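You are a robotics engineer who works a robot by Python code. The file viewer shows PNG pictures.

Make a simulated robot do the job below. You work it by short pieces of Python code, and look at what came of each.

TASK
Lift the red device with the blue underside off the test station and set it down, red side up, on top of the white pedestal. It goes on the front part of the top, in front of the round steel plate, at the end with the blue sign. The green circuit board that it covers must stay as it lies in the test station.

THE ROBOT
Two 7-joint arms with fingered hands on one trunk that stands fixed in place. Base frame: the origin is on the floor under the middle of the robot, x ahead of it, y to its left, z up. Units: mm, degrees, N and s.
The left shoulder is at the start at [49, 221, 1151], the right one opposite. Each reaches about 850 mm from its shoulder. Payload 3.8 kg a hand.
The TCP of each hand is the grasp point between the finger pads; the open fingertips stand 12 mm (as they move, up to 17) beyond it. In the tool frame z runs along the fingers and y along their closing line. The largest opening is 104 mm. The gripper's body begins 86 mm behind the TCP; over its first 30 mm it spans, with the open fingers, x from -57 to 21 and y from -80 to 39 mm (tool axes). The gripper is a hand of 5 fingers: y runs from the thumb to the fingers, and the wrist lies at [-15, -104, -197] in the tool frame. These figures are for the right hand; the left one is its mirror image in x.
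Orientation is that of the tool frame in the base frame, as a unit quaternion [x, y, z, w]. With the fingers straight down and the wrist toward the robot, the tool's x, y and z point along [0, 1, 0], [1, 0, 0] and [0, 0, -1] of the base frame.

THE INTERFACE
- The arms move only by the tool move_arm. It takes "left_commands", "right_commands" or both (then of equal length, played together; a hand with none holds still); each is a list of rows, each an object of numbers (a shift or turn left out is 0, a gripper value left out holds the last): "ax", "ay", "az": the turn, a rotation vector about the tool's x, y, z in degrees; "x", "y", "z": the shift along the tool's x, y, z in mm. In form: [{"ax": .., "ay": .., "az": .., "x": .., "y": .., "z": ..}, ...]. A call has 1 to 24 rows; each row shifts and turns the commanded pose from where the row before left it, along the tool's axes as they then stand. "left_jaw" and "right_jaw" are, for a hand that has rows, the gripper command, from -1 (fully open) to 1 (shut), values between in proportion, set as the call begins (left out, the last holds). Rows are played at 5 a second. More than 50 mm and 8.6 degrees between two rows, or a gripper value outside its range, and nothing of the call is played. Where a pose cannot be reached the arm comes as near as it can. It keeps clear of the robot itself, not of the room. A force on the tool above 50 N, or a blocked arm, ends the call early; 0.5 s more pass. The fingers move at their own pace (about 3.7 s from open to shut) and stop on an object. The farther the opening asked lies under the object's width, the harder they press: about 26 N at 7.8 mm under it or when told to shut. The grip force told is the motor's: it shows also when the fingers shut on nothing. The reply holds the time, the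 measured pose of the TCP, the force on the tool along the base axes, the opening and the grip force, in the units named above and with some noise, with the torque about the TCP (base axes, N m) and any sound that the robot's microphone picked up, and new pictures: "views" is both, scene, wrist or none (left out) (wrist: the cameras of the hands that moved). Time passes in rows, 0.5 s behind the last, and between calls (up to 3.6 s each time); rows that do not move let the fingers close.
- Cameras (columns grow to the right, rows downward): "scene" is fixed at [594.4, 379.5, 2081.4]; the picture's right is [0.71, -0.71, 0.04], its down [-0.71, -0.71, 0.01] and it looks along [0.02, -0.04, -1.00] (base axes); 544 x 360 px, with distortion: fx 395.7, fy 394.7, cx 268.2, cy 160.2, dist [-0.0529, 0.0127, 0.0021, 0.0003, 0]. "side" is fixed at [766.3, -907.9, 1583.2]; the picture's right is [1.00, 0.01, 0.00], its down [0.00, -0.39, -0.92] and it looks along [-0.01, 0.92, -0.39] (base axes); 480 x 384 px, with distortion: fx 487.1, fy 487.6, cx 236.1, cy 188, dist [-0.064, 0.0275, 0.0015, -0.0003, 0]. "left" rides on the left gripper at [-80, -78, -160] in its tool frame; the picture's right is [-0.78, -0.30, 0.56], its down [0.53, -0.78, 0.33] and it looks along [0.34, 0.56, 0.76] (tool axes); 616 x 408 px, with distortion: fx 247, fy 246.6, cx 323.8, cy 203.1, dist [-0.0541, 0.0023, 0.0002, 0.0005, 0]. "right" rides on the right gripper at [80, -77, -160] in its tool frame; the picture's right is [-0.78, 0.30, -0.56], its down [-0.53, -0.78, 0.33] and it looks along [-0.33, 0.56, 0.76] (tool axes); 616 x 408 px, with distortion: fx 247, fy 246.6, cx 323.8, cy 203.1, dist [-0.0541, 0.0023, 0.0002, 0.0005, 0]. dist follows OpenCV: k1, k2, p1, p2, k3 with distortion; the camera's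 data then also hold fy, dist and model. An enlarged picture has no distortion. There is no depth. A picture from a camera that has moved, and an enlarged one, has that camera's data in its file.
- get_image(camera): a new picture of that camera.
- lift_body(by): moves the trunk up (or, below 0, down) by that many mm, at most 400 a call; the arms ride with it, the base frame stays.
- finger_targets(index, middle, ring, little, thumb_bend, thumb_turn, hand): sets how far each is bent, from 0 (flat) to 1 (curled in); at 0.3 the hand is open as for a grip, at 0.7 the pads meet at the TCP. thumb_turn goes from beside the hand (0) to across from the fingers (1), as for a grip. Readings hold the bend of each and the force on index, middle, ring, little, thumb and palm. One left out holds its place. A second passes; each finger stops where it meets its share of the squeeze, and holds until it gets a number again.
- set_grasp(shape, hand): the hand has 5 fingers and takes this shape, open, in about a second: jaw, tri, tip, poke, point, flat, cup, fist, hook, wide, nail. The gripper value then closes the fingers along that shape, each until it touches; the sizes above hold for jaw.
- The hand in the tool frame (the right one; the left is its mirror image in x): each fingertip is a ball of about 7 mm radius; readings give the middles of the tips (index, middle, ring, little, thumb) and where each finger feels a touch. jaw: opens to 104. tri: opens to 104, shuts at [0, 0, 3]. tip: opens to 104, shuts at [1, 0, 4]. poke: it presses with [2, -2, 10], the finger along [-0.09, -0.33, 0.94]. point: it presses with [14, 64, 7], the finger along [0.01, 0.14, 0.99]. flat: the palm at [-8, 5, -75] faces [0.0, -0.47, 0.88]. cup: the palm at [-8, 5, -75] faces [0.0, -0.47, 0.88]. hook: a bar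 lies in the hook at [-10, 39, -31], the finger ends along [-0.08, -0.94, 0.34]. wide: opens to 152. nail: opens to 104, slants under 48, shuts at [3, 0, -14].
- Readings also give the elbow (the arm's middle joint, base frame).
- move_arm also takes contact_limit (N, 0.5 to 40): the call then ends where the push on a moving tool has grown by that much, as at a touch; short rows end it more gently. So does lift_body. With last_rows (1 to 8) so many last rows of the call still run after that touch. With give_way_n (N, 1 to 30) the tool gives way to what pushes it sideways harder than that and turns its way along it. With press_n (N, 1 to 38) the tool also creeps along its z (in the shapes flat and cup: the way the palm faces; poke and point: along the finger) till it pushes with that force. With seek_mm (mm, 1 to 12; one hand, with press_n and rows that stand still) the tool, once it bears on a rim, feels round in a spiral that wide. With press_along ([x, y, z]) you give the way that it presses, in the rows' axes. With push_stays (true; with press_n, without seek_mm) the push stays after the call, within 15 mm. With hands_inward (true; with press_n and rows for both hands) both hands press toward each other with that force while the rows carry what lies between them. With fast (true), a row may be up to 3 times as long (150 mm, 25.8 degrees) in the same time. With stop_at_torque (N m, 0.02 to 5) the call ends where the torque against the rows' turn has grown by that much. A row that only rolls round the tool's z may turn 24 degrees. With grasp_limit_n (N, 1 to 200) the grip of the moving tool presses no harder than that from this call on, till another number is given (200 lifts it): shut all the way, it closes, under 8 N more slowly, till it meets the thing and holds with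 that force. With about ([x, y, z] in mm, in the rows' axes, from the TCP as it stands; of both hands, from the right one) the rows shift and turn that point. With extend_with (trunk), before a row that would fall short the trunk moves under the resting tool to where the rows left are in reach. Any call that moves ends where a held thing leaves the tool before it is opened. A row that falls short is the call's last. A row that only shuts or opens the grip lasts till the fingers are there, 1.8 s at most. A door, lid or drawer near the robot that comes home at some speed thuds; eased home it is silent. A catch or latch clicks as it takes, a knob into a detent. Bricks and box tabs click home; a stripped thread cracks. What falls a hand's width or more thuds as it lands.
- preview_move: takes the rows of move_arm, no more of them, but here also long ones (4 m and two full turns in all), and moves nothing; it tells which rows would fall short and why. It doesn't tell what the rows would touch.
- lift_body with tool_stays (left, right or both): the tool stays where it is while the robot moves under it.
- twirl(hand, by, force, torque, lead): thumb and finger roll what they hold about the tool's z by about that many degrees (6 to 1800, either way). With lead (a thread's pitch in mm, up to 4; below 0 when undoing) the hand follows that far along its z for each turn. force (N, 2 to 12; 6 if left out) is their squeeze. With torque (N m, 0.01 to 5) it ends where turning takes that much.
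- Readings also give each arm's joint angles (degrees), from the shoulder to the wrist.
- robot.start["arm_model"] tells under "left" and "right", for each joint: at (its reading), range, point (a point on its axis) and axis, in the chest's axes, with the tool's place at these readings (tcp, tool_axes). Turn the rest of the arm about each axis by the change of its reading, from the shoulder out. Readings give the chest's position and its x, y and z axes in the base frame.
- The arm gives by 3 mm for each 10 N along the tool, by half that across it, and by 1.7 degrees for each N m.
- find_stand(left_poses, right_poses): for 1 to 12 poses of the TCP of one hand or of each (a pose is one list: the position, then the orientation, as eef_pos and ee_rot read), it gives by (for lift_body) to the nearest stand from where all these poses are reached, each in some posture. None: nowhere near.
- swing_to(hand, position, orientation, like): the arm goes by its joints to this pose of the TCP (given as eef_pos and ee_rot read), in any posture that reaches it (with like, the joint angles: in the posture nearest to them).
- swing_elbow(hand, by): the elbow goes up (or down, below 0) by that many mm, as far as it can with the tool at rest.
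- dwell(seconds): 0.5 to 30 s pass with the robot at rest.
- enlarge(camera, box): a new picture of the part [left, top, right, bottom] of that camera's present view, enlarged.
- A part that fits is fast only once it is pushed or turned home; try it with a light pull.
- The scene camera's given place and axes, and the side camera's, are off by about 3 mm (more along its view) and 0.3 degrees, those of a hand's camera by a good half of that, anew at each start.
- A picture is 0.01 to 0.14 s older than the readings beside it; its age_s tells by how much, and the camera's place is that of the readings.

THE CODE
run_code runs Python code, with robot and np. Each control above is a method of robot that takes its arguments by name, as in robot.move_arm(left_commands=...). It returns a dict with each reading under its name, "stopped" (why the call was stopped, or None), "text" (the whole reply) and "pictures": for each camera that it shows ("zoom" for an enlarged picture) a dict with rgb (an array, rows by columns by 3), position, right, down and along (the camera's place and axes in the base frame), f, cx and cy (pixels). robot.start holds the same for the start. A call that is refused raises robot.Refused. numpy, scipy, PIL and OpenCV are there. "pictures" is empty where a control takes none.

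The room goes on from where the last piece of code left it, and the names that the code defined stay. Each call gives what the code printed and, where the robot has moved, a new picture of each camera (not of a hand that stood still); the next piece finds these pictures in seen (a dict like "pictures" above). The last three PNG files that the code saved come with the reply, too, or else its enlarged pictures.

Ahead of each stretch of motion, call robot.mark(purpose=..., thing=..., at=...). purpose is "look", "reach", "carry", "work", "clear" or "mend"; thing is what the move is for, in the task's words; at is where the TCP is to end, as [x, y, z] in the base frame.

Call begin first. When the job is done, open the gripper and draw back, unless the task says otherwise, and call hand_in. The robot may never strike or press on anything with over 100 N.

Request:
begin()

```text
The code runs in /workdir/runs/start0.
time: 0.0
left_eef_pos: [365.5, 478.1, 1286.3]
left_ee_rot: [0.707, 0.707, 0.0, 0.0]
left_wrist_force: [0.1, -0.3, -0.2]
left_torque: [0.0, 0.01, 0.06]
left_grip_width: 103.8
left_grasp_force: 0.2
left_shape: jaw
left_bend: [0.3, 0.3, 0.3, 0.3, 0.3, 0.97]
left_finger forces: [0.0, 0.0, 0.0, 0.1, 0.0, 0.1]
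left_fingertips: [[-6.5, 58.0, 2.8], [10.9, 59.4, 3.7], [27.1, 60.2, -0.4], [43.5, 56.9, -18.8], [-0.2, -58.9, 2.1]]
left_joint angles: [8.3, 98.6, 53.4, 90.6, 97.3, -106.3, 7.7]
left_elbow: [67.5, 505.6, 1215.8]
right_eef_pos: [515.3, 27.1, 1290.2]
right_ee_rot: [0.706, 0.708, 0.0, 0.0]
right_wrist_force: [0.2, -0.5, 0.0]
right_torque: [-0.01, 0.0, 0.01]
right_grip_width: 103.6
right_grasp_force: 0.0
right_shape: jaw
right_bend: [0.3, 0.3, 0.3, 0.3, 0.3, 0.97]
right_finger forces: [0.1, 0.1, 0.0, 0.0, 0.1, 0.0]
right_fingertips: [[5.8, 58.3, 3.0], [-11.2, 58.6, 3.6], [-27.0, 59.0, 0.7], [-43.1, 56.5, -19.1], [0.3, -59.1, 2.5]]
right_joint angles: [141.2, 11.2, -90.7, 68.6, -84.3, 92.8, -122.5]
right_elbow: [262.4, -251.0, 1350.2]
trunk travel left (down, up): [-229.0, 227.0]
chest position: [10.0, -0.1, 1155.0]
chest axes: [[0.9906, 0.0004, -0.1365], [-0.0004, 1.0, -0.0001], [0.1365, 0.0002, 0.9906]]
at 0 s; pictures: scene, right, left, side
```

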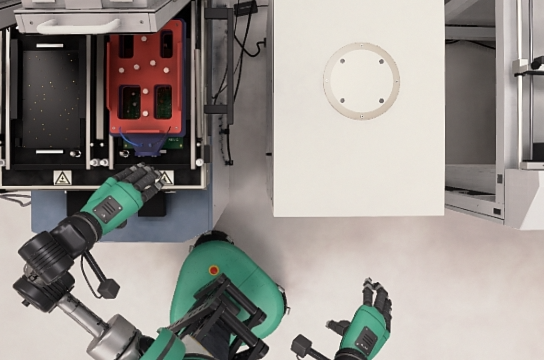

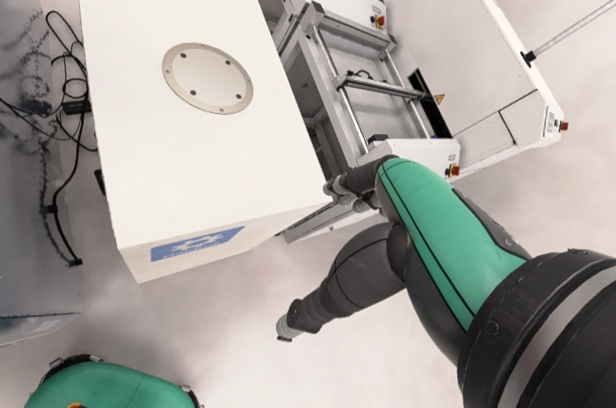

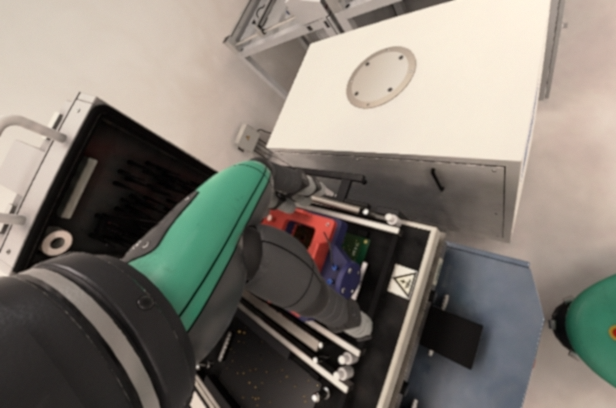

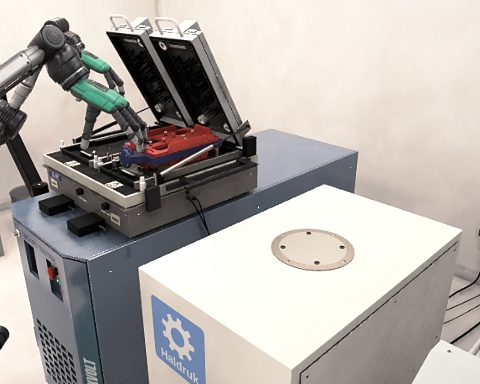

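```python
import numpy as np, cv2, json
from PIL import Image
print(robot.start.keys())
for k,v in robot.start['pictures'].items():
    print(k,{a:(b if a!='rgb' else b.shape) for a,b in v.items()})
print(json.dumps(robot.start['arm_model']))
Z={}
def zoom(cam,box,name):
    r=robot.enlarge(camera=cam,box=box)
    p=r['pictures']['zoom']
    Z[name]=p
    Image.fromarray(p['rgb']).save(name+'.png')
    print(name,{a:(b if a!='rgb' else b.shape) for a,b in p.items()})
    return p
zoom('scene',[85,5,215,185],'z1');
zoom('side',[105,100,245,200],'z2');
zoom('left',[240,180,420,350],'z3');
```

```text
dict_keys(['stopped', 'text', 'time', 'left_eef_pos', 'left_ee_rot', 'left_wrist_force', 'left_torque', 'left_grip_width', 'left_grasp_force', 'left_shape', 'left_bend', 'left_finger forces', 'left_fingertips', 'left_joint angles', 'left_elbow', 'right_eef_pos', 'right_ee_rot', 'right_wrist_force', 'right_torque', 'right_grip_width', 'right_grasp_force', 'right_shape', 'right_bend', 'right_finger forces', 'right_fingertips', 'right_joint angles', 'right_elbow', 'trunk travel left (down, up)', 'chest position', 'chest axes', 'pictures', 'arm_model'])
scene {'position': array([ 594.4,  379.5, 2081.4]), 'right': array([ 0.7069, -0.7064,  0.0359]), 'down': array([-0.7071, -0.707 ,  0.0136]), 'along': array([ 0.0157, -0.035 , -0.9993]), 'f': 395.7, 'cx': 268.2, 'cy': 160.2, 'fy': 394.7, 'dist': array([-0.0529,  0.0127,  0.0021,  0.0003,  0.    ]), 'model': 'radial', 'age_s': 0.1, 'rgb': (360, 544, 3)}
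right {'position': array([ 438.2,  108. , 1449.7]), 'right': array([ 0.2976, -0.7763,  0.5557]), 'down': array([-0.7759, -0.5358, -0.3328]), 'along': array([ 0.5562, -0.3321, -0.7619]), 'f': 247.0, 'cx': 323.8, 'cy': 203.1, 'fy': 246.6, 'dist': array([-0.0541,  0.0023,  0.0002,  0.0005,  0.    ]), 'model': 'radial', 'age_s': 0.048, 'rgb': (408, 616, 3)}
left {'position': array([ 288.5,  396.7, 1448.2]), 'right': array([-0.2954, -0.776 , -0.5572]), 'down': array([-0.7778,  0.534 , -0.3313]), 'along': array([ 0.5547,  0.3356, -0.7614]), 'f': 247.0, 'cx': 323.8, 'cy': 203.1, 'fy': 246.6, 'dist': array([-0.0541,  0.0023,  0.0002,  0.0005,  0.    ]), 'model': 'radial', 'age_s': 0.02, 'rgb': (408, 616, 3)}
side {'position': array([ 766.3, -907.9, 1583.2]), 'right': array([1.    , 0.0079, 0.    ]), 'down': array([ 0.003 , -0.3854, -0.9227]), 'along': array([-0.0073,  0.9227, -0.3854]), 'f': 487.1, 'cx': 236.1, 'cy': 188.0, 'fy': 487.6, 'dist': array([-0.064 ,  0.0275,  0.0015, -0.0003,  0.    ]), 'model': 'radial', 'age_s': 0.059, 'rgb': (384, 480, 3)}
{"left": {"at": [8.27, 98.58, 53.37, 90.57, 97.28, -106.3, 7.73], "range": [[-66.0, 170.0], [-23.0, 147.0], [-147.0, 147.0], [2.0, 144.0], [-164.0, 164.0], [-115.0, 115.0], [-172.0, 172.0]], "point": [[39.7, 151.9, 0.3], [39.7, 220.9, 0.3], [37.8, 307.6, 13.2], [47.5, 506.1, 69.2], [97.0, 521.7, 165.1], [203.3, 492.8, 359.0], [242.1, 492.9, 320.0]], "axis": [[0.0, -1.0, -0.0001], [0.9896, 0.0, 0.144], [0.0215, -0.9888, -0.1478], [0.8791, 0.0891, -0.4683], [-0.4764, 0.1297, -0.8696], [-0.0948, -0.9909, -0.0959], [-0.7052, -0.0011, 0.709]], "slides": [false, false, false, false, false, false, false], "tcp": [333.7, 478.1, 177.9], "tool_axes": [[-0.0006, 1.0, 0.001], [0.9906, 0.0004, 0.1365], [0.1365, 0.0011, -0.9906]]}, "right": {"at":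 [141.24, 11.19, -90.68, 68.59, -84.28, 92.76, -122.51], "range": [[-66.0, 170.0], [-23.0, 147.0], [-147.0, 147.0], [2.0, 144.0], [-164.0, 164.0], [-115.0, 115.0], [-172.0, 172.0]], "point": [[39.7, -152.2, 0.2], [39.7, -221.3, 0.2], [93.5, -238.3, 67.2], [222.9, -248.9, 227.9], [274.7, -176.5, 290.8], [351.8, 11.4, 383.0], [390.6, 11.5, 343.9]], "axis": [[0.0, -1.0, -0.0001], [0.7799, 0.0001, -0.6259], [0.614, -0.1941, 0.765], [-0.7784, 0.0115, 0.6277], [0.3458, 0.8423, 0.4134], [-0.5989, 0.5373, -0.5938], [0.7048, 0.0017, -0.7094]], "slides": [false, false, false, false, false, false, false], "tcp": [482.1, 26.8, 201.8], "tool_axes": [[-0.0013, 1.0, 0.0011], [0.9907, 0.0012, 0.136], [0.136, 0.0012, -0.9907]]}}
z1 {'position': array([ 594.4,  379.5, 2081.4]), 'right': array([ 0.7069, -0.7064,  0.0359]), 'down': array([-0.7071, -0.707 ,  0.0136]), 'along': array([ 0.0157, -0.035 , -0.9993]), 'f': 770.4, 'cx': 505.9, 'cy': 309.7, 'age_s': 0.1, 'rgb': (358, 544, 3)}
z2 {'position': array([ 766.3, -907.9, 1583.2]), 'right': array([1.    , 0.0079, 0.    ]), 'down': array([ 0.003 , -0.3854, -0.9227]), 'along': array([-0.0073,  0.9227, -0.3854]), 'f': 1659.5, 'cx': 449.5, 'cy': 322.5, 'age_s': 0.059, 'rgb': (384, 480, 3)}
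z3 {'position': array([ 288.5,  396.7, 1448.2]), 'right': array([-0.2954, -0.776 , -0.5572]), 'down': array([-0.7778,  0.534 , -0.3313]), 'along': array([ 0.5547,  0.3356, -0.7614]), 'f': 580.9, 'cx': 292.9, 'cy': 54.8, 'age_s': 0.02, 'rgb': (411, 616, 3)}
at 0 s; pictures: z1.png, z2.png, z3.png
```

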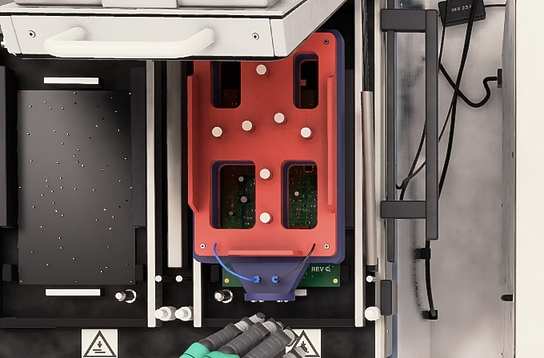

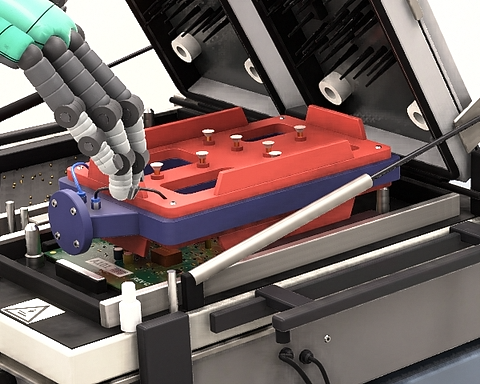

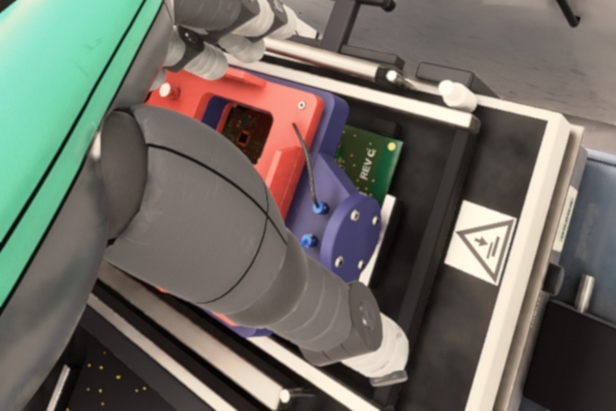

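```python
def zoom(cam,box,name,s=2):
    r=robot.enlarge(camera=cam,box=box)
    p=r['pictures']['zoom']
    Z[name]=p
    im=Image.fromarray(p['rgb']); im=im.resize((im.width*s,im.height*s),Image.LANCZOS); im.save(name+'.png')
    print(name,{a:(b if a!='rgb' else b.shape) for a,b in p.items() if a in('f','cx','cy','rgb')})
    return p
zoom('scene',[100,100,190,160],'s1');
zoom('scene',[100,55,190,115],'s2');
zoom('scene',[100,10,190,70],'s3');
```

```text
s1 {'f': 2327.6, 'cx': 1002.9, 'cy': 360.0, 'rgb': (358, 544, 3)}
s2 {'f': 2296.0, 'cx': 994.9, 'cy': 622.2, 'rgb': (358, 544, 3)}
s3 {'f': 2265.3, 'cx': 987.7, 'cy': 879.7, 'rgb': (358, 544, 3)}
at 0 s; pictures: s1.png, s2.png, s3.png
```

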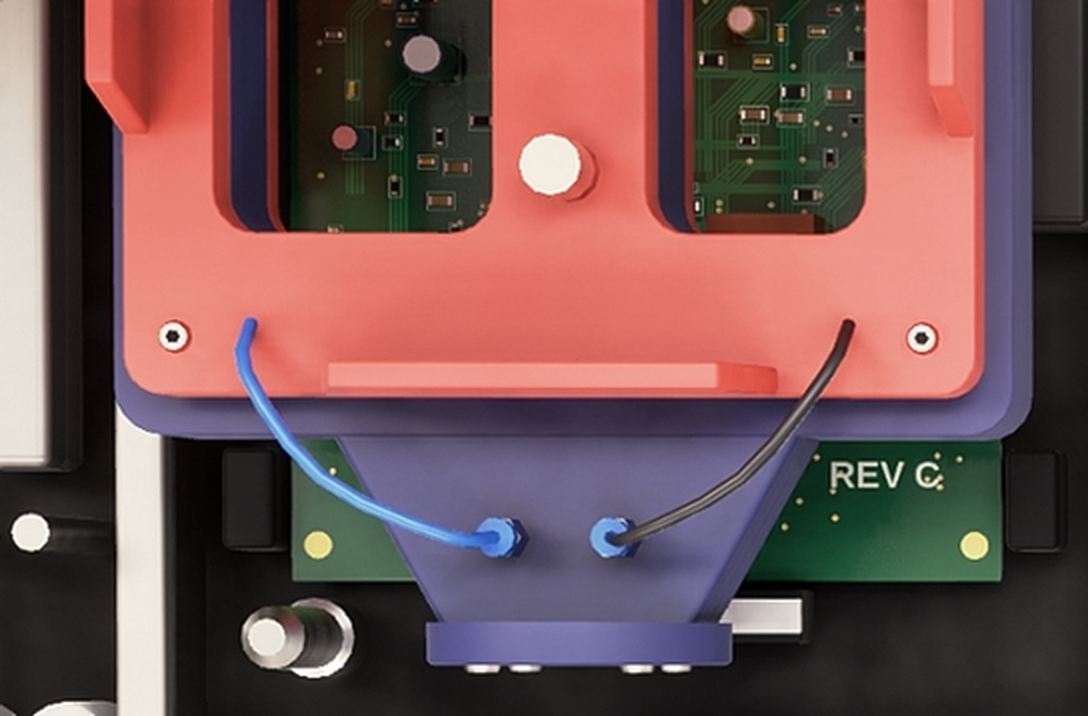

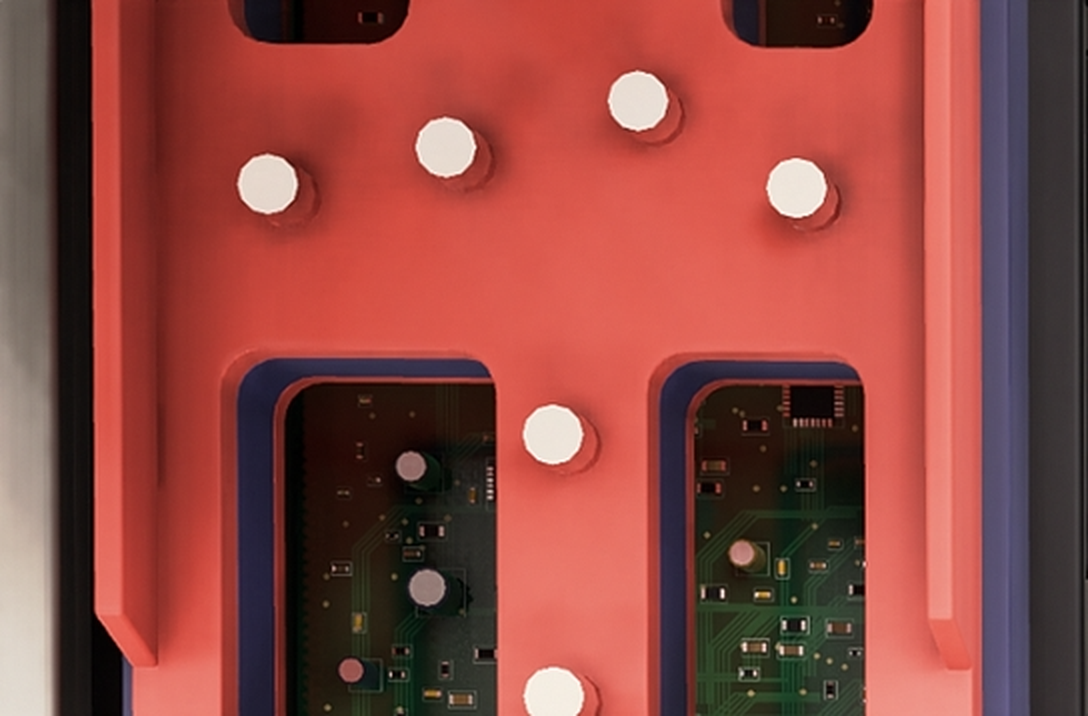

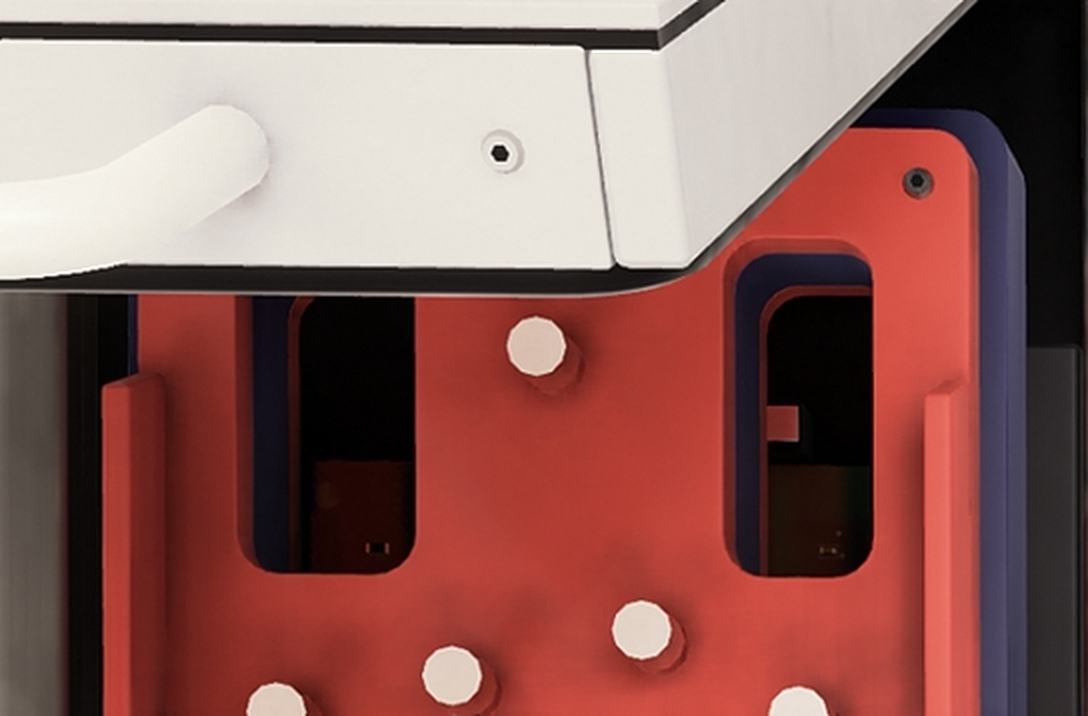

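```python
zoom('side',[112,125,192,189],'d1');
zoom('side',[160,112,240,176],'d2');
zoom('side',[90,5,270,185],'d3');
```

```text
d1 {'f': 2901.1, 'cx': 742.7, 'cy': 377.5, 'rgb': (384, 480, 3)}
d2 {'f': 2911.0, 'cx': 456.5, 'cy': 455.3, 'rgb': (384, 480, 3)}
d3 {'f': 1024.0, 'cx': 359.7, 'cy': 390.3, 'rgb': (384, 480, 3)}
at 0 s; pictures: d1.png, d2.png, d3.png
```

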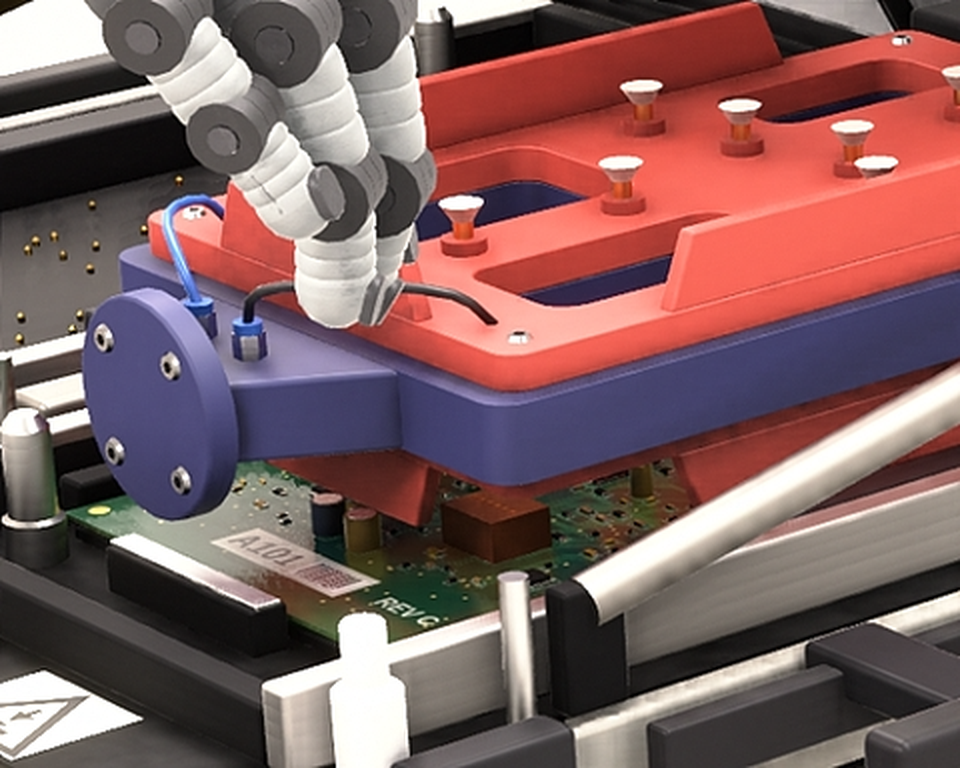

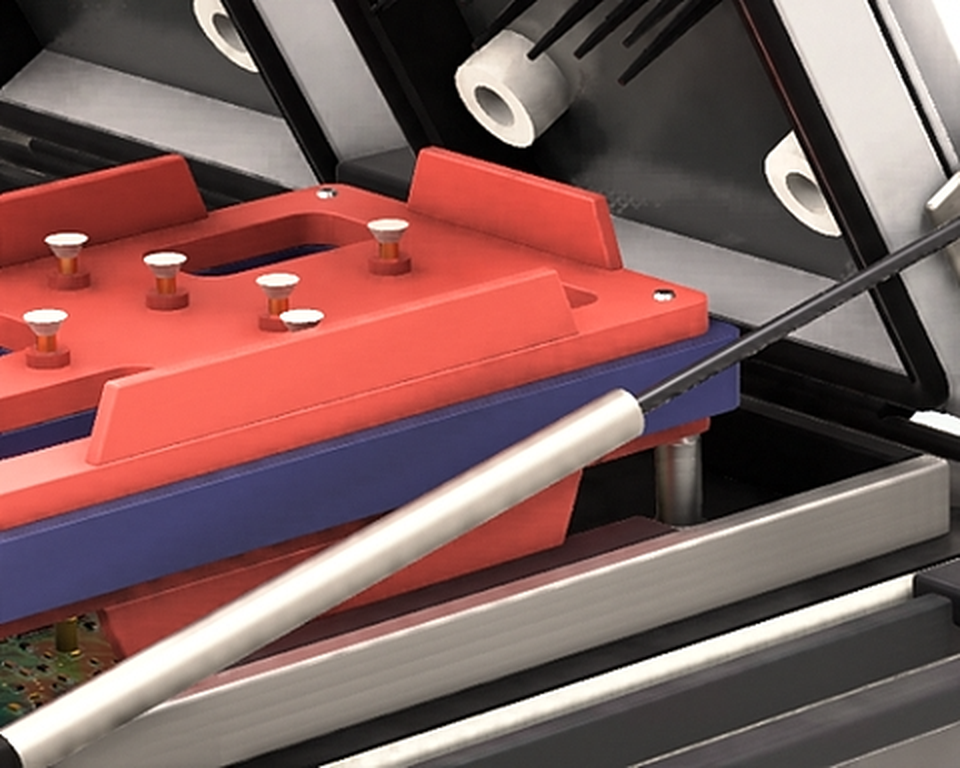

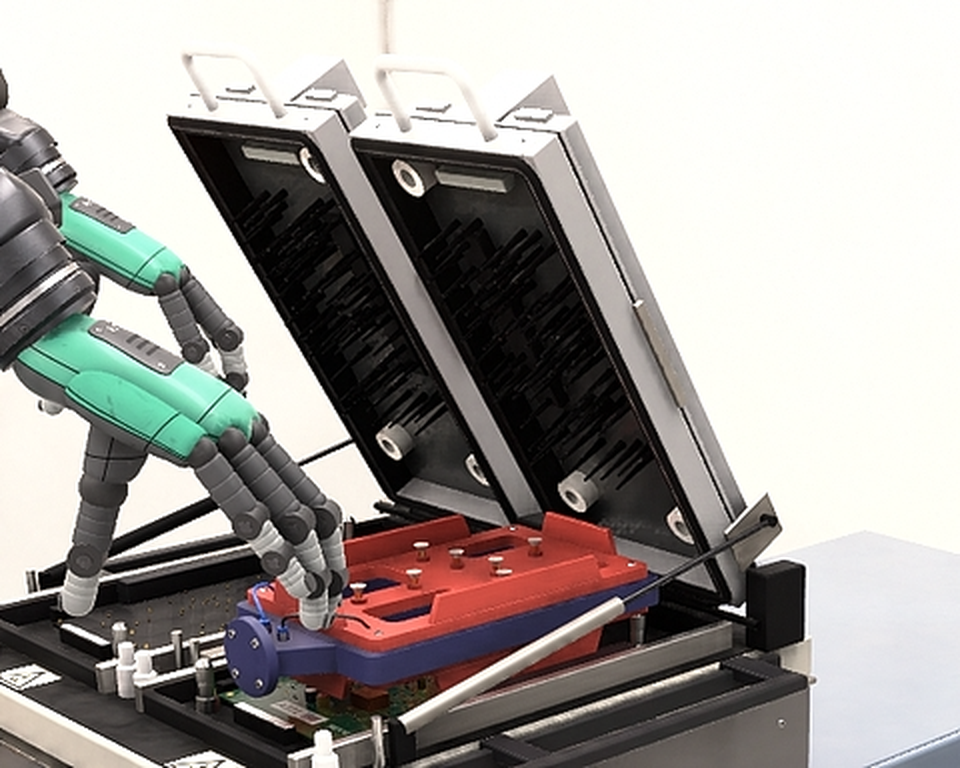

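```python
P0=robot.start['pictures']
def ray(p,uv,s=1):
    u=(uv[0]+0.5)/s-0.5; v=(uv[1]+0.5)/s-0.5
    if 'dist' in p and p.get('dist') is not None:
        K=np.array([[p['f'],0,p['cx']],[0,p.get('fy',p['f']),p['cy']],[0,0,1]])
        x,y=cv2.undistortPoints(np.array([[[u,v]]],float),K,np.array(p['dist'],float))[0,0]
    else:
        x=(u-p['cx'])/p['f']; y=(v-p['cy'])/p['f']
    d=np.array(p['right'])*x+np.array(p['down'])*y+np.array(p['along'])
    return np.array(p['position'],float),d/np.linalg.norm(d)
def tri(*rs):
    A=np.zeros((3,3));b=np.zeros(3)
    for o,d in rs:
        M=np.eye(3)-np.outer(d,d);A+=M;b+=M@o
    X=np.linalg.solve(A,b)
    return X,[round(float(np.linalg.norm(np.cross(X-o,d))),1) for o,d in rs]
def onz(r,z):
    o,d=r; return o+d*(z-o[2])/d[2]
def proj(p,X,s=1):
    d=np.array(X,float)-p['position']; x=d@p['right']/(d@p['along']); y=d@p['down']/(d@p['along'])
    if p.get('dist') is not None:
        k1,k2,p1,p2,k3=p['dist']; r2=x*x+y*y; g=1+k1*r2+k2*r2*r2
        x,y=x*g+2*p1*x*y+p2*(r2+2*x*x), y*g+p1*(r2+2*y*y)+2*p2*x*y
    return np.array([(p['f']*x+p['cx']+.5)*s-.5,(p.get('fy',p['f'])*y+p['cy']+.5)*s-.5])
U=np.array([1,-1,0])/2**.5; V=np.array([1,1,0])/2**.5; W=np.array([0,0,1.])
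S=np.array([U,V,W])
np.set_printoptions(precision=1,suppress=True)
def R2(n,uv): return ray(Z[n],uv,2)
pts={'screwNR':(R2('s1',(921,338)),R2('d1',(518,337))),
'screwNL':(R2('s1',(173,336)),R2('d1',(195,212))),
'screwFR':(R2('s3',(917,181)),R2('d2',(664,294))),
'cup1':(R2('s1',(550,164)),R2('d1',(461,202))),
'cup2':(R2('s2',(553,434)),R2('d1',(620,162))),
'cupL':(R2('s2',(268,183)),R2('d1',(641,86))),
'cupML':(R2('s2',(446,146)),R2('d1',(739,105))),
'cupMR':(R2('s2',(638,100)),R2('d1',(851,126))),
'cupR':(R2('s2',(796,187)),R2('d1',(876,162))),
'cupF':(R2('s3',(536,346)),R2('d2',(388,225))),
'pinL':(R2('s1',(266,636)),R2('d1',(23,414))),
'fidL':(R2('s1',(318,545)),R2('d1',(99,510))),
'finRn':(R2('s1',(941,84)),R2('d1',(688,229))),
'finRf':(R2('s3',(937,396)),R2('d2',(553,271))),
'fitR':(R2('s1',(609,537)),R2('d1',(248,322))),
'fitL':(R2('s1',(497,537)),R2('d1',(198,300))),
}
for k,v in pts.items():
    X,e=tri(*v); print(k,X,S@X,e)
zoom('scene',[255,0,465,230],'p1');
zoom('side',[125,170,475,384],'p2');
zoom('scene',[0,0,260,250],'p3');
```

```text
screwNR [ 500.5  563.6 1088.9] [ -44.6  752.4 1088.9] [4.4, 4.4]
screwNL [ 390.3  674.  1088.7] [-200.6  752.6 1088.7] [4.2, 4.2]
screwFR [ 684.4  747.6 1089.6] [ -44.7 1012.6 1089.6] [4.9, 4.9]
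cup1 [ 473.1  640.5 1102.5] [-118.4  787.4 1102.5] [4.4, 4.4]
cup2 [ 511.9  679.3 1102.6] [-118.4  842.3 1102.6] [4.6, 4.6]
cupL [ 506.8  758.  1102.3] [-177.6  894.4 1102.3] [4.8, 4.8]
cupML [ 538.7  737.4 1102.6] [-140.6  902.3 1102.6] [4.8, 4.8]
cupMR [ 573.9  716.2 1102.7] [-100.6  912.3 1102.7] [4.9, 4.9]
cupR [ 584.7  680.3 1102.7] [ -67.6  894.5 1102.7] [4.6, 4.6]
cupF [ 600.9  774.4 1102.5] [-122.7  972.5 1102.5] [4.8, 4.8]
pinL [ 348.6  626.5 1044.2] [-196.5  689.5 1044.2] [4.4, 4.4]
fidL [ 363.6  640.9 1010.4] [-196.1  710.2 1010.4] [4.5, 4.5]
finRn [ 542.7  593.9 1109.7] [ -36.2  803.7 1109.7] [4.2, 4.2]
finRf [ 654.1  705.7 1108.7] [ -36.4  961.5 1108.7] [4.2, 4.2]
fitR [ 424.4  580.4 1087. ] [-110.3  710.5 1087. ] [4.1, 4.1]
fitL [ 407.7  596.8 1087.8] [-133.7  710.3 1087.8] [4.4, 4.4]
p1 {'f': 602.8, 'cx': 128.9, 'cy': 250.6, 'rgb': (358, 544, 3)}
p2 {'f': 655.9, 'cx': 151.2, 'cy': 111.7, 'rgb': (384, 480, 3)}
p3 {'f': 549.0, 'cx': 438.7, 'cy': 230.9, 'rgb': (358, 544, 3)}
at 0 s; pictures: p1.png, p2.png, p3.png
```

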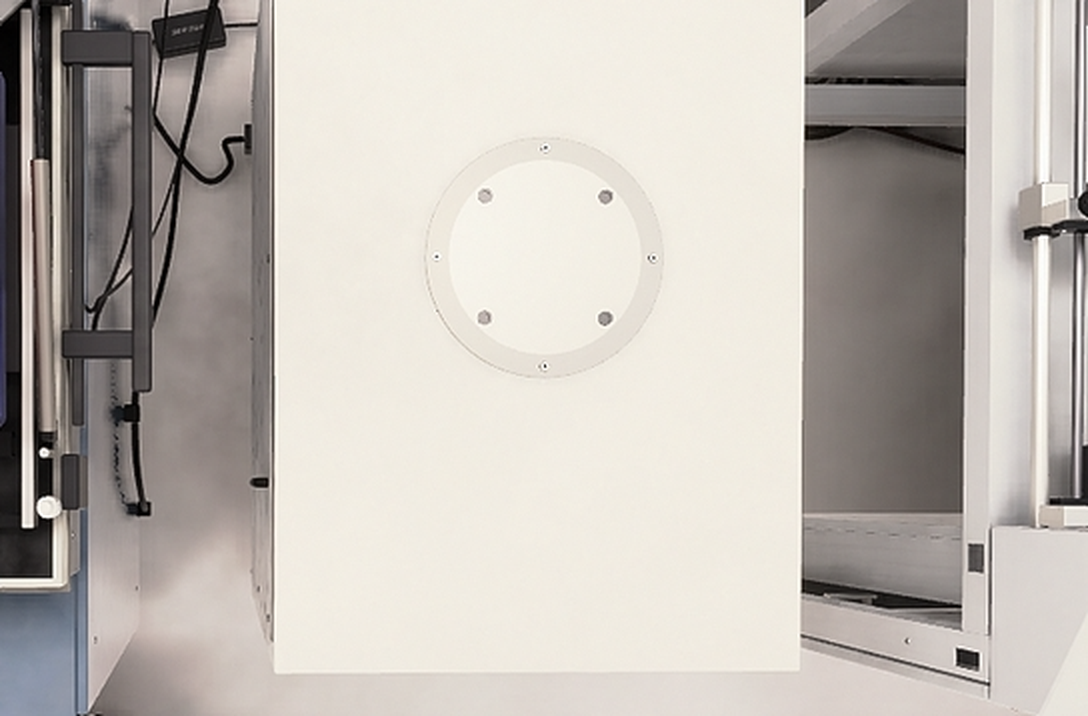

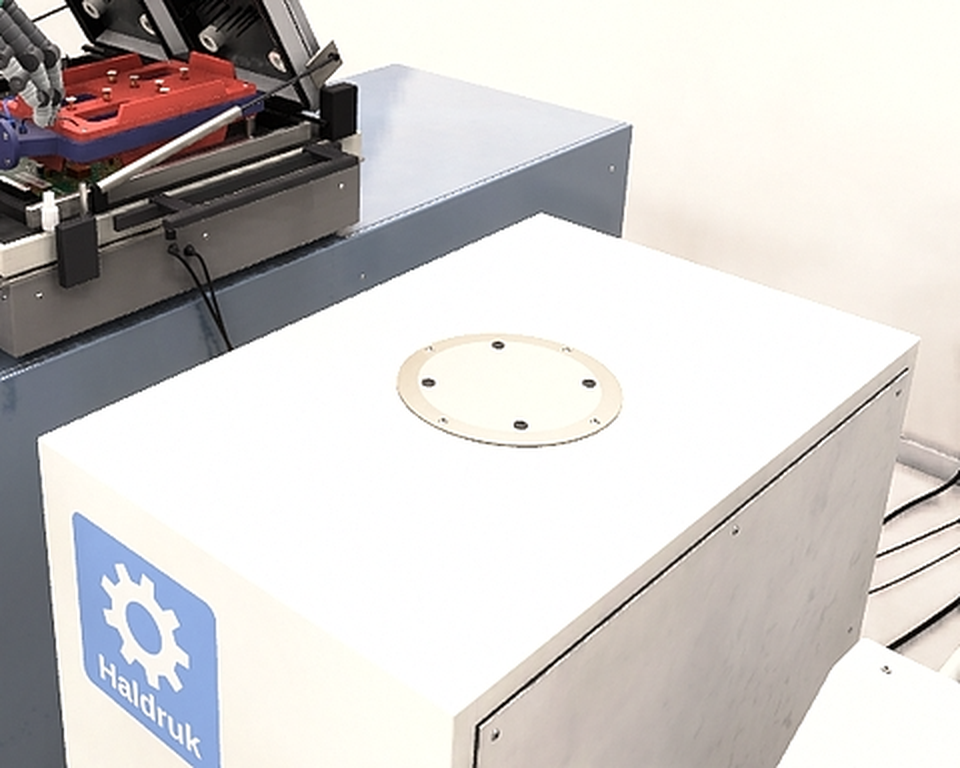

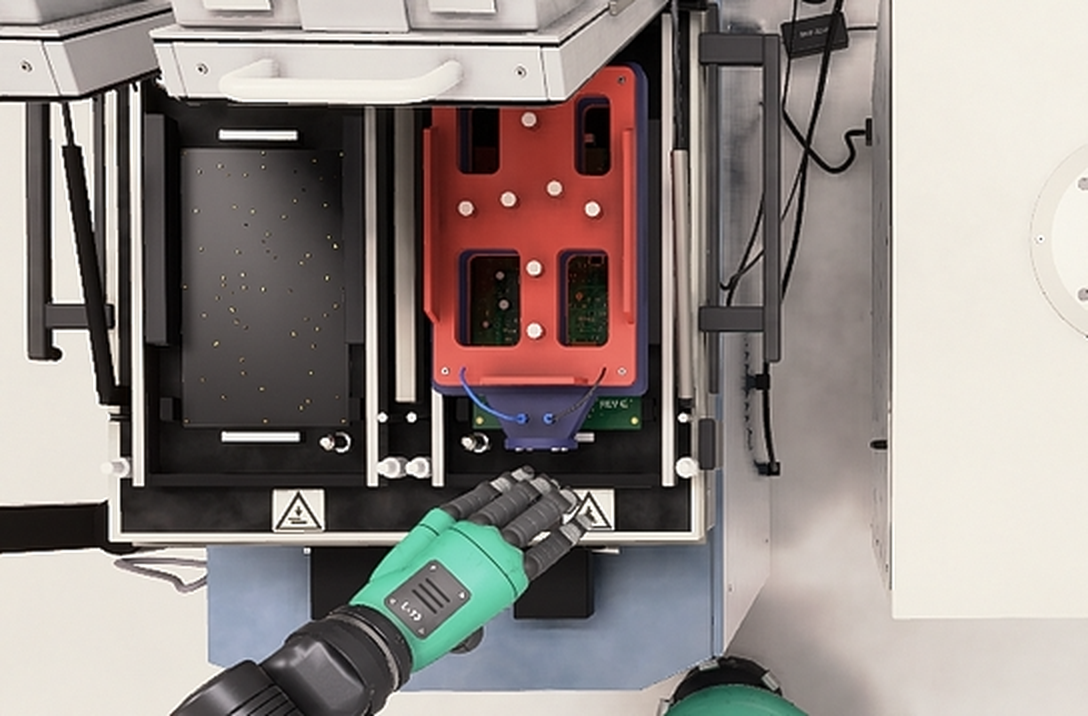

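```python
zoom('left',[290,200,392,268],'l1');
zoom('left',[335,35,437,115],'l2');
zoom('right',[150,35,270,120],'r1');
```

```text
l1 {'f': 1476.9, 'cx': 204.0, 'cy': 18.6, 'rgb': (411, 616, 3)}
l2 {'f': 1176.0, 'cx': 1.1, 'cy': 833.7, 'rgb': (411, 616, 3)}
r1 {'f': 1072.9, 'cx': 826.5, 'cy': 775.6, 'rgb': (411, 616, 3)}
at 0 s; pictures: l1.png, l2.png, r1.png
```

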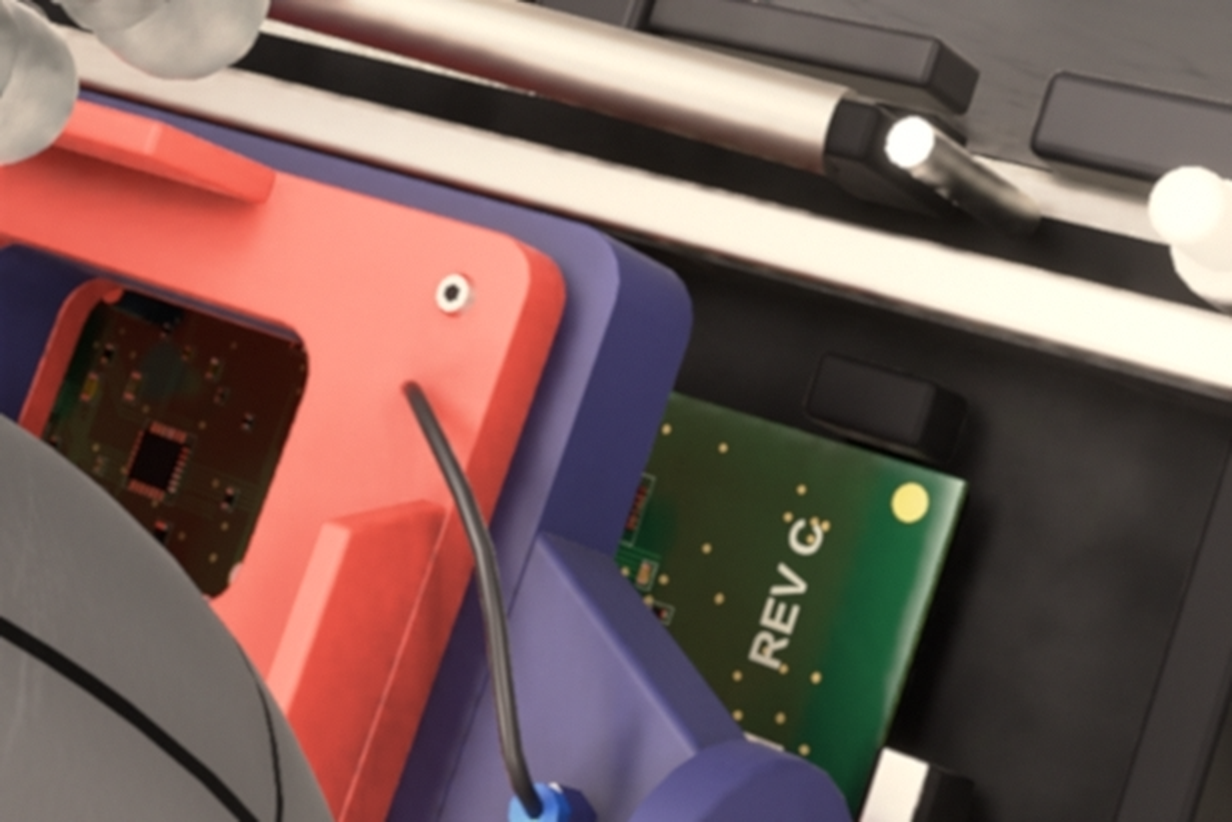

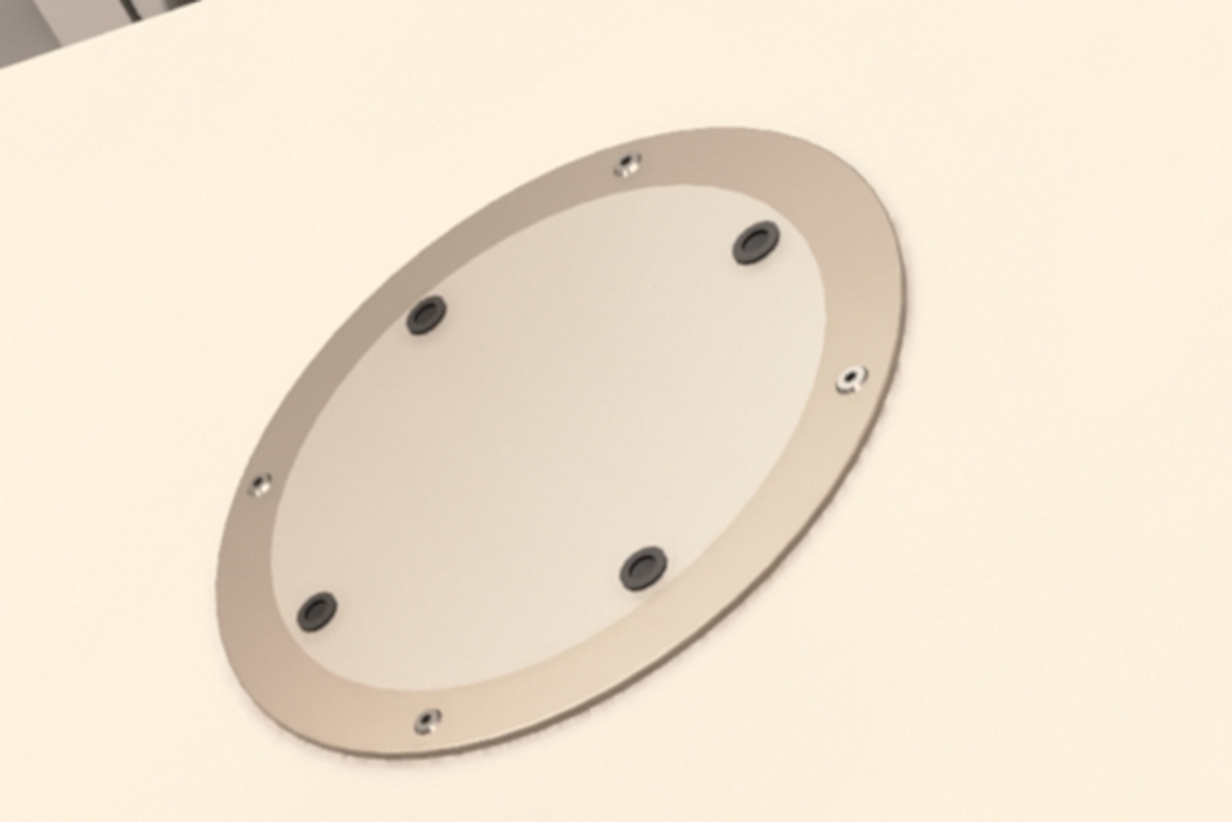

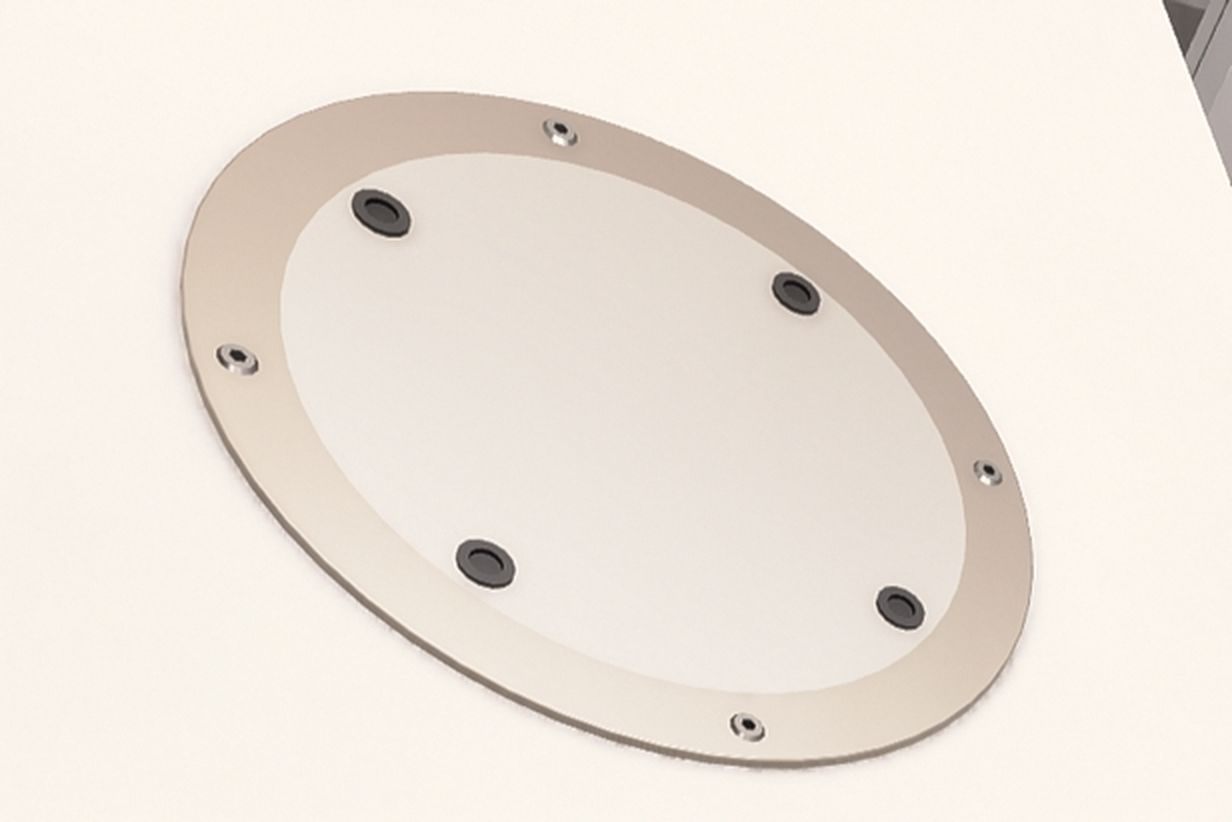

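```python
from scipy.optimize import least_squares
from scipy.spatial.transform import Rotation as Rot, Slerp
for k in P0: Z[k]=P0[k]
camof=lambda n: {'s1':'scene','s2':'scene','s3':'scene','p1':'scene','p3':'scene','z1':'scene','d1':'side','d2':'side','d3':'side','p2':'side','z2':'side','l1':'left','l2':'left','z3':'left','r1':'right'}.get(n,n)
sc=lambda n: 1 if n in('z1','z2','z3','scene','side','left','right') else 2
obs={'screwNR':[('s1',(921,338)),('d1',(518,337)),('l1',(452,292))],
'screwNL':[('s1',(173,336)),('d1',(195,212))],
'screwFR':[('s3',(917,181)),('d2',(664,294))],
'cup1':[('s1',(550,164)),('d1',(461,202))],
'cupL':[('s2',(268,183)),('d1',(641,86))],
'cupR':[('s2',(796,187)),('d1',(876,162)),('z3',(165,90))],
'cupF':[('s3',(536,346)),('d2',(388,225))],
'fidL':[('s1',(318,545)),('d1',(99,510))],
'fidR':[('s1',(974,545)),('l1',(910,502))],
'pinR':[('p3',(684,417)),('d1',(513,577)),('l1',(908,141))],
'bNL':[('p1',(484,317)),('p2',(428,382)),('l2',(644,567)),('r1',(485,562))],
'bNR':[('p1',(605,318)),('p2',(520,425)),('l2',(756,242)),('r1',(900,607))],
'bFL':[('p1',(485,196)),('p2',(498,345)),('l2',(317,611)),('r1',(381,212))],
'bFR':[('p1',(606,197)),('p2',(588,383)),('l2',(426,314)),('r1',(796,292))],
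'pedNL':[('p1',(275,673)),('p2',(38,438)),('right',(118,249)),('left',(523,161))],
'pedNR':[('p1',(799,670)),('p2',(455,716))],
'pedFL':[('p2',(541,212)),('left',(267,147))],
'pedFR':[('p2',(920,338)),('left',(310,44))],
}
cams=['scene','side','left','right']
def adj(p,c):
    q=dict(p); R=Rot.from_rotvec(np.radians(c[3:])); 
    q['position']=p['position']+c[:3]
    for a in('right','down','along'): q[a]=R.apply(p[a])
    return q
names=list(obs)
X0=np.array([tri(*[ray(Z[n],uv,sc(n)) for n,uv in obs[k]])[0] for k in names])
def res(x):
    C=x[:24].reshape(4,6); X=x[24:].reshape(-1,3); r=[]
    for i,c in enumerate(cams):
        s=1 if i<2 else .55
        r+=list(C[i,:3]/(3*s))+list(C[i,3:]/(.25*s))
    for k,Xk in zip(names,X):
        for n,uv in obs[k]:
            r+=list((proj(adj(Z[n],C[cams.index(camof(n))]),Xk,sc(n))-uv)/1.0)
    return np.array(r)
sol=least_squares(res,np.r_[np.zeros(24),X0.ravel()])
CC=sol.x[:24].reshape(4,6); print(np.round(CC,2).tolist(), sol.cost)
for k,X in zip(names,sol.x[24:].reshape(-1,3)): print(k,X,S@X)
def RA(n,uv): return ray(adj(Z[n],CC[cams.index(camof(n))]),uv,sc(n))
```

```text
[[0.45, 0.21, -1.45, 0.01, 0.23, 0.01], [1.34, 1.37, 2.02, 0.09, -0.07, -0.13], [-0.6, 1.2, -0.6, 0.18, 0.01, 0.05], [0.06, -1.68, 0.42, -0.09, -0.05, -0.08]] 11.14866814146248
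screwNR [ 502.   563.4 1094. ] [ -43.4  753.3 1094. ]
screwNL [ 392.4  673.  1094.2] [-198.5  753.4 1094.2]
screwFR [ 685.3  746.2 1094.4] [ -43.1 1012.2 1094.4]
cup1 [ 474.7  639.8 1107.7] [-116.7  788.1 1107.7]
cupL [ 508.6  756.5 1107.6] [-175.3  894.5 1107.6]
cupR [ 585.9  679.3 1107.5] [ -66.   894.7 1107.5]
cupF [ 602.2  772.7 1107.6] [-120.6  972.2 1107.6]
fidL [ 365.6  640.3 1016. ] [-194.3  711.3 1016. ]
fidR [ 469.8  536.5 1015.5] [ -47.2  711.5 1015.5]
pinR [ 507.6  502.  1048.7] [   3.9  713.9 1048.7]
bNL [893.9 309.2 899.1] [413.5 850.7 899.1]
bNR [978.8 224.7 898.9] [533.2 851.  898.9]
bFL [978.7 393.7 898.5] [413.7 970.5 898.5]
bFR [1063.1  309.2  899.2] [533.1 970.4 899.2]
pedNL [500.6 206.6 892.4] [207.9 500.1 892.4]
pedNR [ 874.2 -165.3  891.1] [735.1 501.2 891.1]
pedFL [1091.5  795.   896.1] [ 209.6 1334.   896.1]
pedFR [1465.   429.2  891.3] [ 732.4 1339.4  891.3]
at 0 s; pictures: none, as the robot has not moved
```

```python
def T(name,*o):
    X,e=tri(*[RA(n,uv) for n,uv in o]); print(name,S@X,e); return X
def Oz(name,n,uv,z): X=onz(RA(n,uv),z); print(name,S@X); return X
def Op(name,n,uv,ax,val):
    o,d=RA(n,uv); a=S[ax]; X=o+d*(val-o@a)/(d@a); print(name,S@X); return X
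zt=1092.5
for nm,n,uv in [('winL left','s1',(213,150)),('winL right','s1',(493,150)),('winR left','s1',(645,150)),('winR right','s1',(866,150)),('win near','s1',(760,234)),('win far','s2',(760,351)),('red left','s1',(123,300)),('red right','s1',(975,300)),('red near','s1',(220,396)),('red far','s3',(900,128)),('fw near','s3',(800,577)),('fw far','s3',(800,238)),('fwR l','s3',(724,450)),('fwR r','s3',(874,450)),('fwL l','s3',(238,450)),('fwL r','s3',(416,450))]: Oz(nm,n,uv,zt)
T('neck R top base',('l1',(540,537)),('d1',(394,373)),('s1',(797,438)))
T('neck R bottom base',('l1',(616,556)),('d1',(401,446)))
T('front fin top R',('l1',(336,525)),('s1',(716,375)))
for nm,uv in [('fl s1',(103,337)),('fl s2',(170,366)),('fl s3',(114,451)),('fl s4',(180,481))]:
    pass
T('fl s1',('d1',(103,337)),('z3',(339,262)))
T('fl s2',('d1',(170,366)),('z3',(357,216)))
T('fl s3',('d1',(114,451)),('z3',(360,264)))
T('fl s4',('d1',(180,481)),('z3',(376,220)))
Op('blue top','d1',(700,361),0,-29);Op('blue bot','d1',(700,440),0,-29)
Op('red top','d1',(600,335),0,-33);Op('red bot','d1',(600,370),0,-33)
Op('low fin far bot','d2',(564,543),0,-33);Op('low fin far top','d2',(582,470),0,-33)
Op('low fin near top','d1',(680,455),0,-33)
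Op('low front fin bot','d1',(418,526),1,742)
Op('far pin bottom','d2',(678,525),0,-46)
T('lid screw R',('s3',(501,152)),('d3',(521,141)))
T('lid corner R',('s3',(690,268)),('d3',(533,158)))
Op('lid low','d3',(722,598),0,-10)
Op('lid top','d3',(533,165),0,-10)
T('strut top',('p3',(680,151)),('d2',(634,410)))
T('strut bot',('p3',(685,400)),('d1',(590,598)))
T('rail near',('p3',(669,485)),('d1',(268,686)))
for nm,uv in [('plate near',(544,378)),('plate l',(425,257)),('plate r',(664,257))]: Oz(nm,'p1',uv,897)
zoom('side',[160,60,250,140],'d4');
zoom('side',[125,145,185,190],'d5');
zoom('left',[0,80,260,300],'l3');
```

```text
winL left [-190.7  792.2 1092.5]
winL right [-132.7  792.5 1092.5]
winR left [-101.1  792.6 1092.5]
winR right [ -55.1  792.8 1092.5]
win near [ -77.3  775.1 1092.5]
win far [ -77.2  863.  1092.5]
red left [-209.5  760.8 1092.5]
red right [ -32.5  761.4 1092.5]
red near [-189.5  740.8 1092.5]
red far [ -47.1 1024.  1092.5]
fw near [ -68.8  927.6 1092.5]
fw far [ -68.6 1000.3 1092.5]
fwR l [ -84.9  954.7 1092.5]
fwR r [ -52.9  955.  1092.5]
fwL l [-188.2  953.7 1092.5]
fwL r [-150.5  954.1 1092.5]
neck R top base [ -72.7  732.7 1081.3] [0.4, 0.2, 0.4]
neck R bottom base [ -71.6  732.3 1061. ] [0.3, 0.3]
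front fin top R [ -81.5  744.3 1113.2] [0.0, 0.0]
fl s1 [-136.9  683.8 1087.8] [0.0, 0.0]
fl s2 [-104.2  682.9 1087.3] [0.7, 0.7]
fl s3 [-137.2  684.6 1055.2] [0.6, 0.6]
fl s4 [-104.3  683.9 1055.1] [0.2, 0.2]
blue top [ -29.   801.9 1079.1]
blue bot [ -29.   800.5 1056.7]
red top [ -33.   772.3 1092.4]
red bot [ -33.   771.6 1082.7]
low fin far bot [ -33.   962.4 1031.5]
low fin far top [ -33.   970.  1052.1]
low fin near top [ -33.   796.4 1052.4]
low front fin bot [ -80.5  742.  1033.3]
far pin bottom [ -46.  1019.3 1020.3]
lid screw R [ -32.2  900.8 1441.8] [1.0, 1.0]
lid corner R [  -7.7  889.3 1432.2] [0.5, 0.5]
lid low [ -10.  1085.7 1056. ]
lid top [ -10.   891.7 1427. ]
strut top [   7.4  953.3 1083.2] [0.9, 0.9]
strut bot [   6.1  732.9 1038.4] [2.6, 2.6]
rail near [ -12.4  649.4 1031.6] [1.2, 1.2]
plate near [473.5 792.  897. ]
plate l [355.  910.3 897. ]
plate r [592.7 912.  897. ]
d4 {'f': 2316.1, 'cx': 388.6, 'cy': 612.1, 'rgb': (384, 480, 3)}
d5 {'f': 3872.2, 'cx': 886.2, 'cy': 355.6, 'rgb': (384, 480, 3)}
l3 {'f': 403.7, 'cx': 633.7, 'cy': 230.8, 'rgb': (411, 616, 3)}
at 0 s; pictures: d4.png, d5.png, l3.png
```

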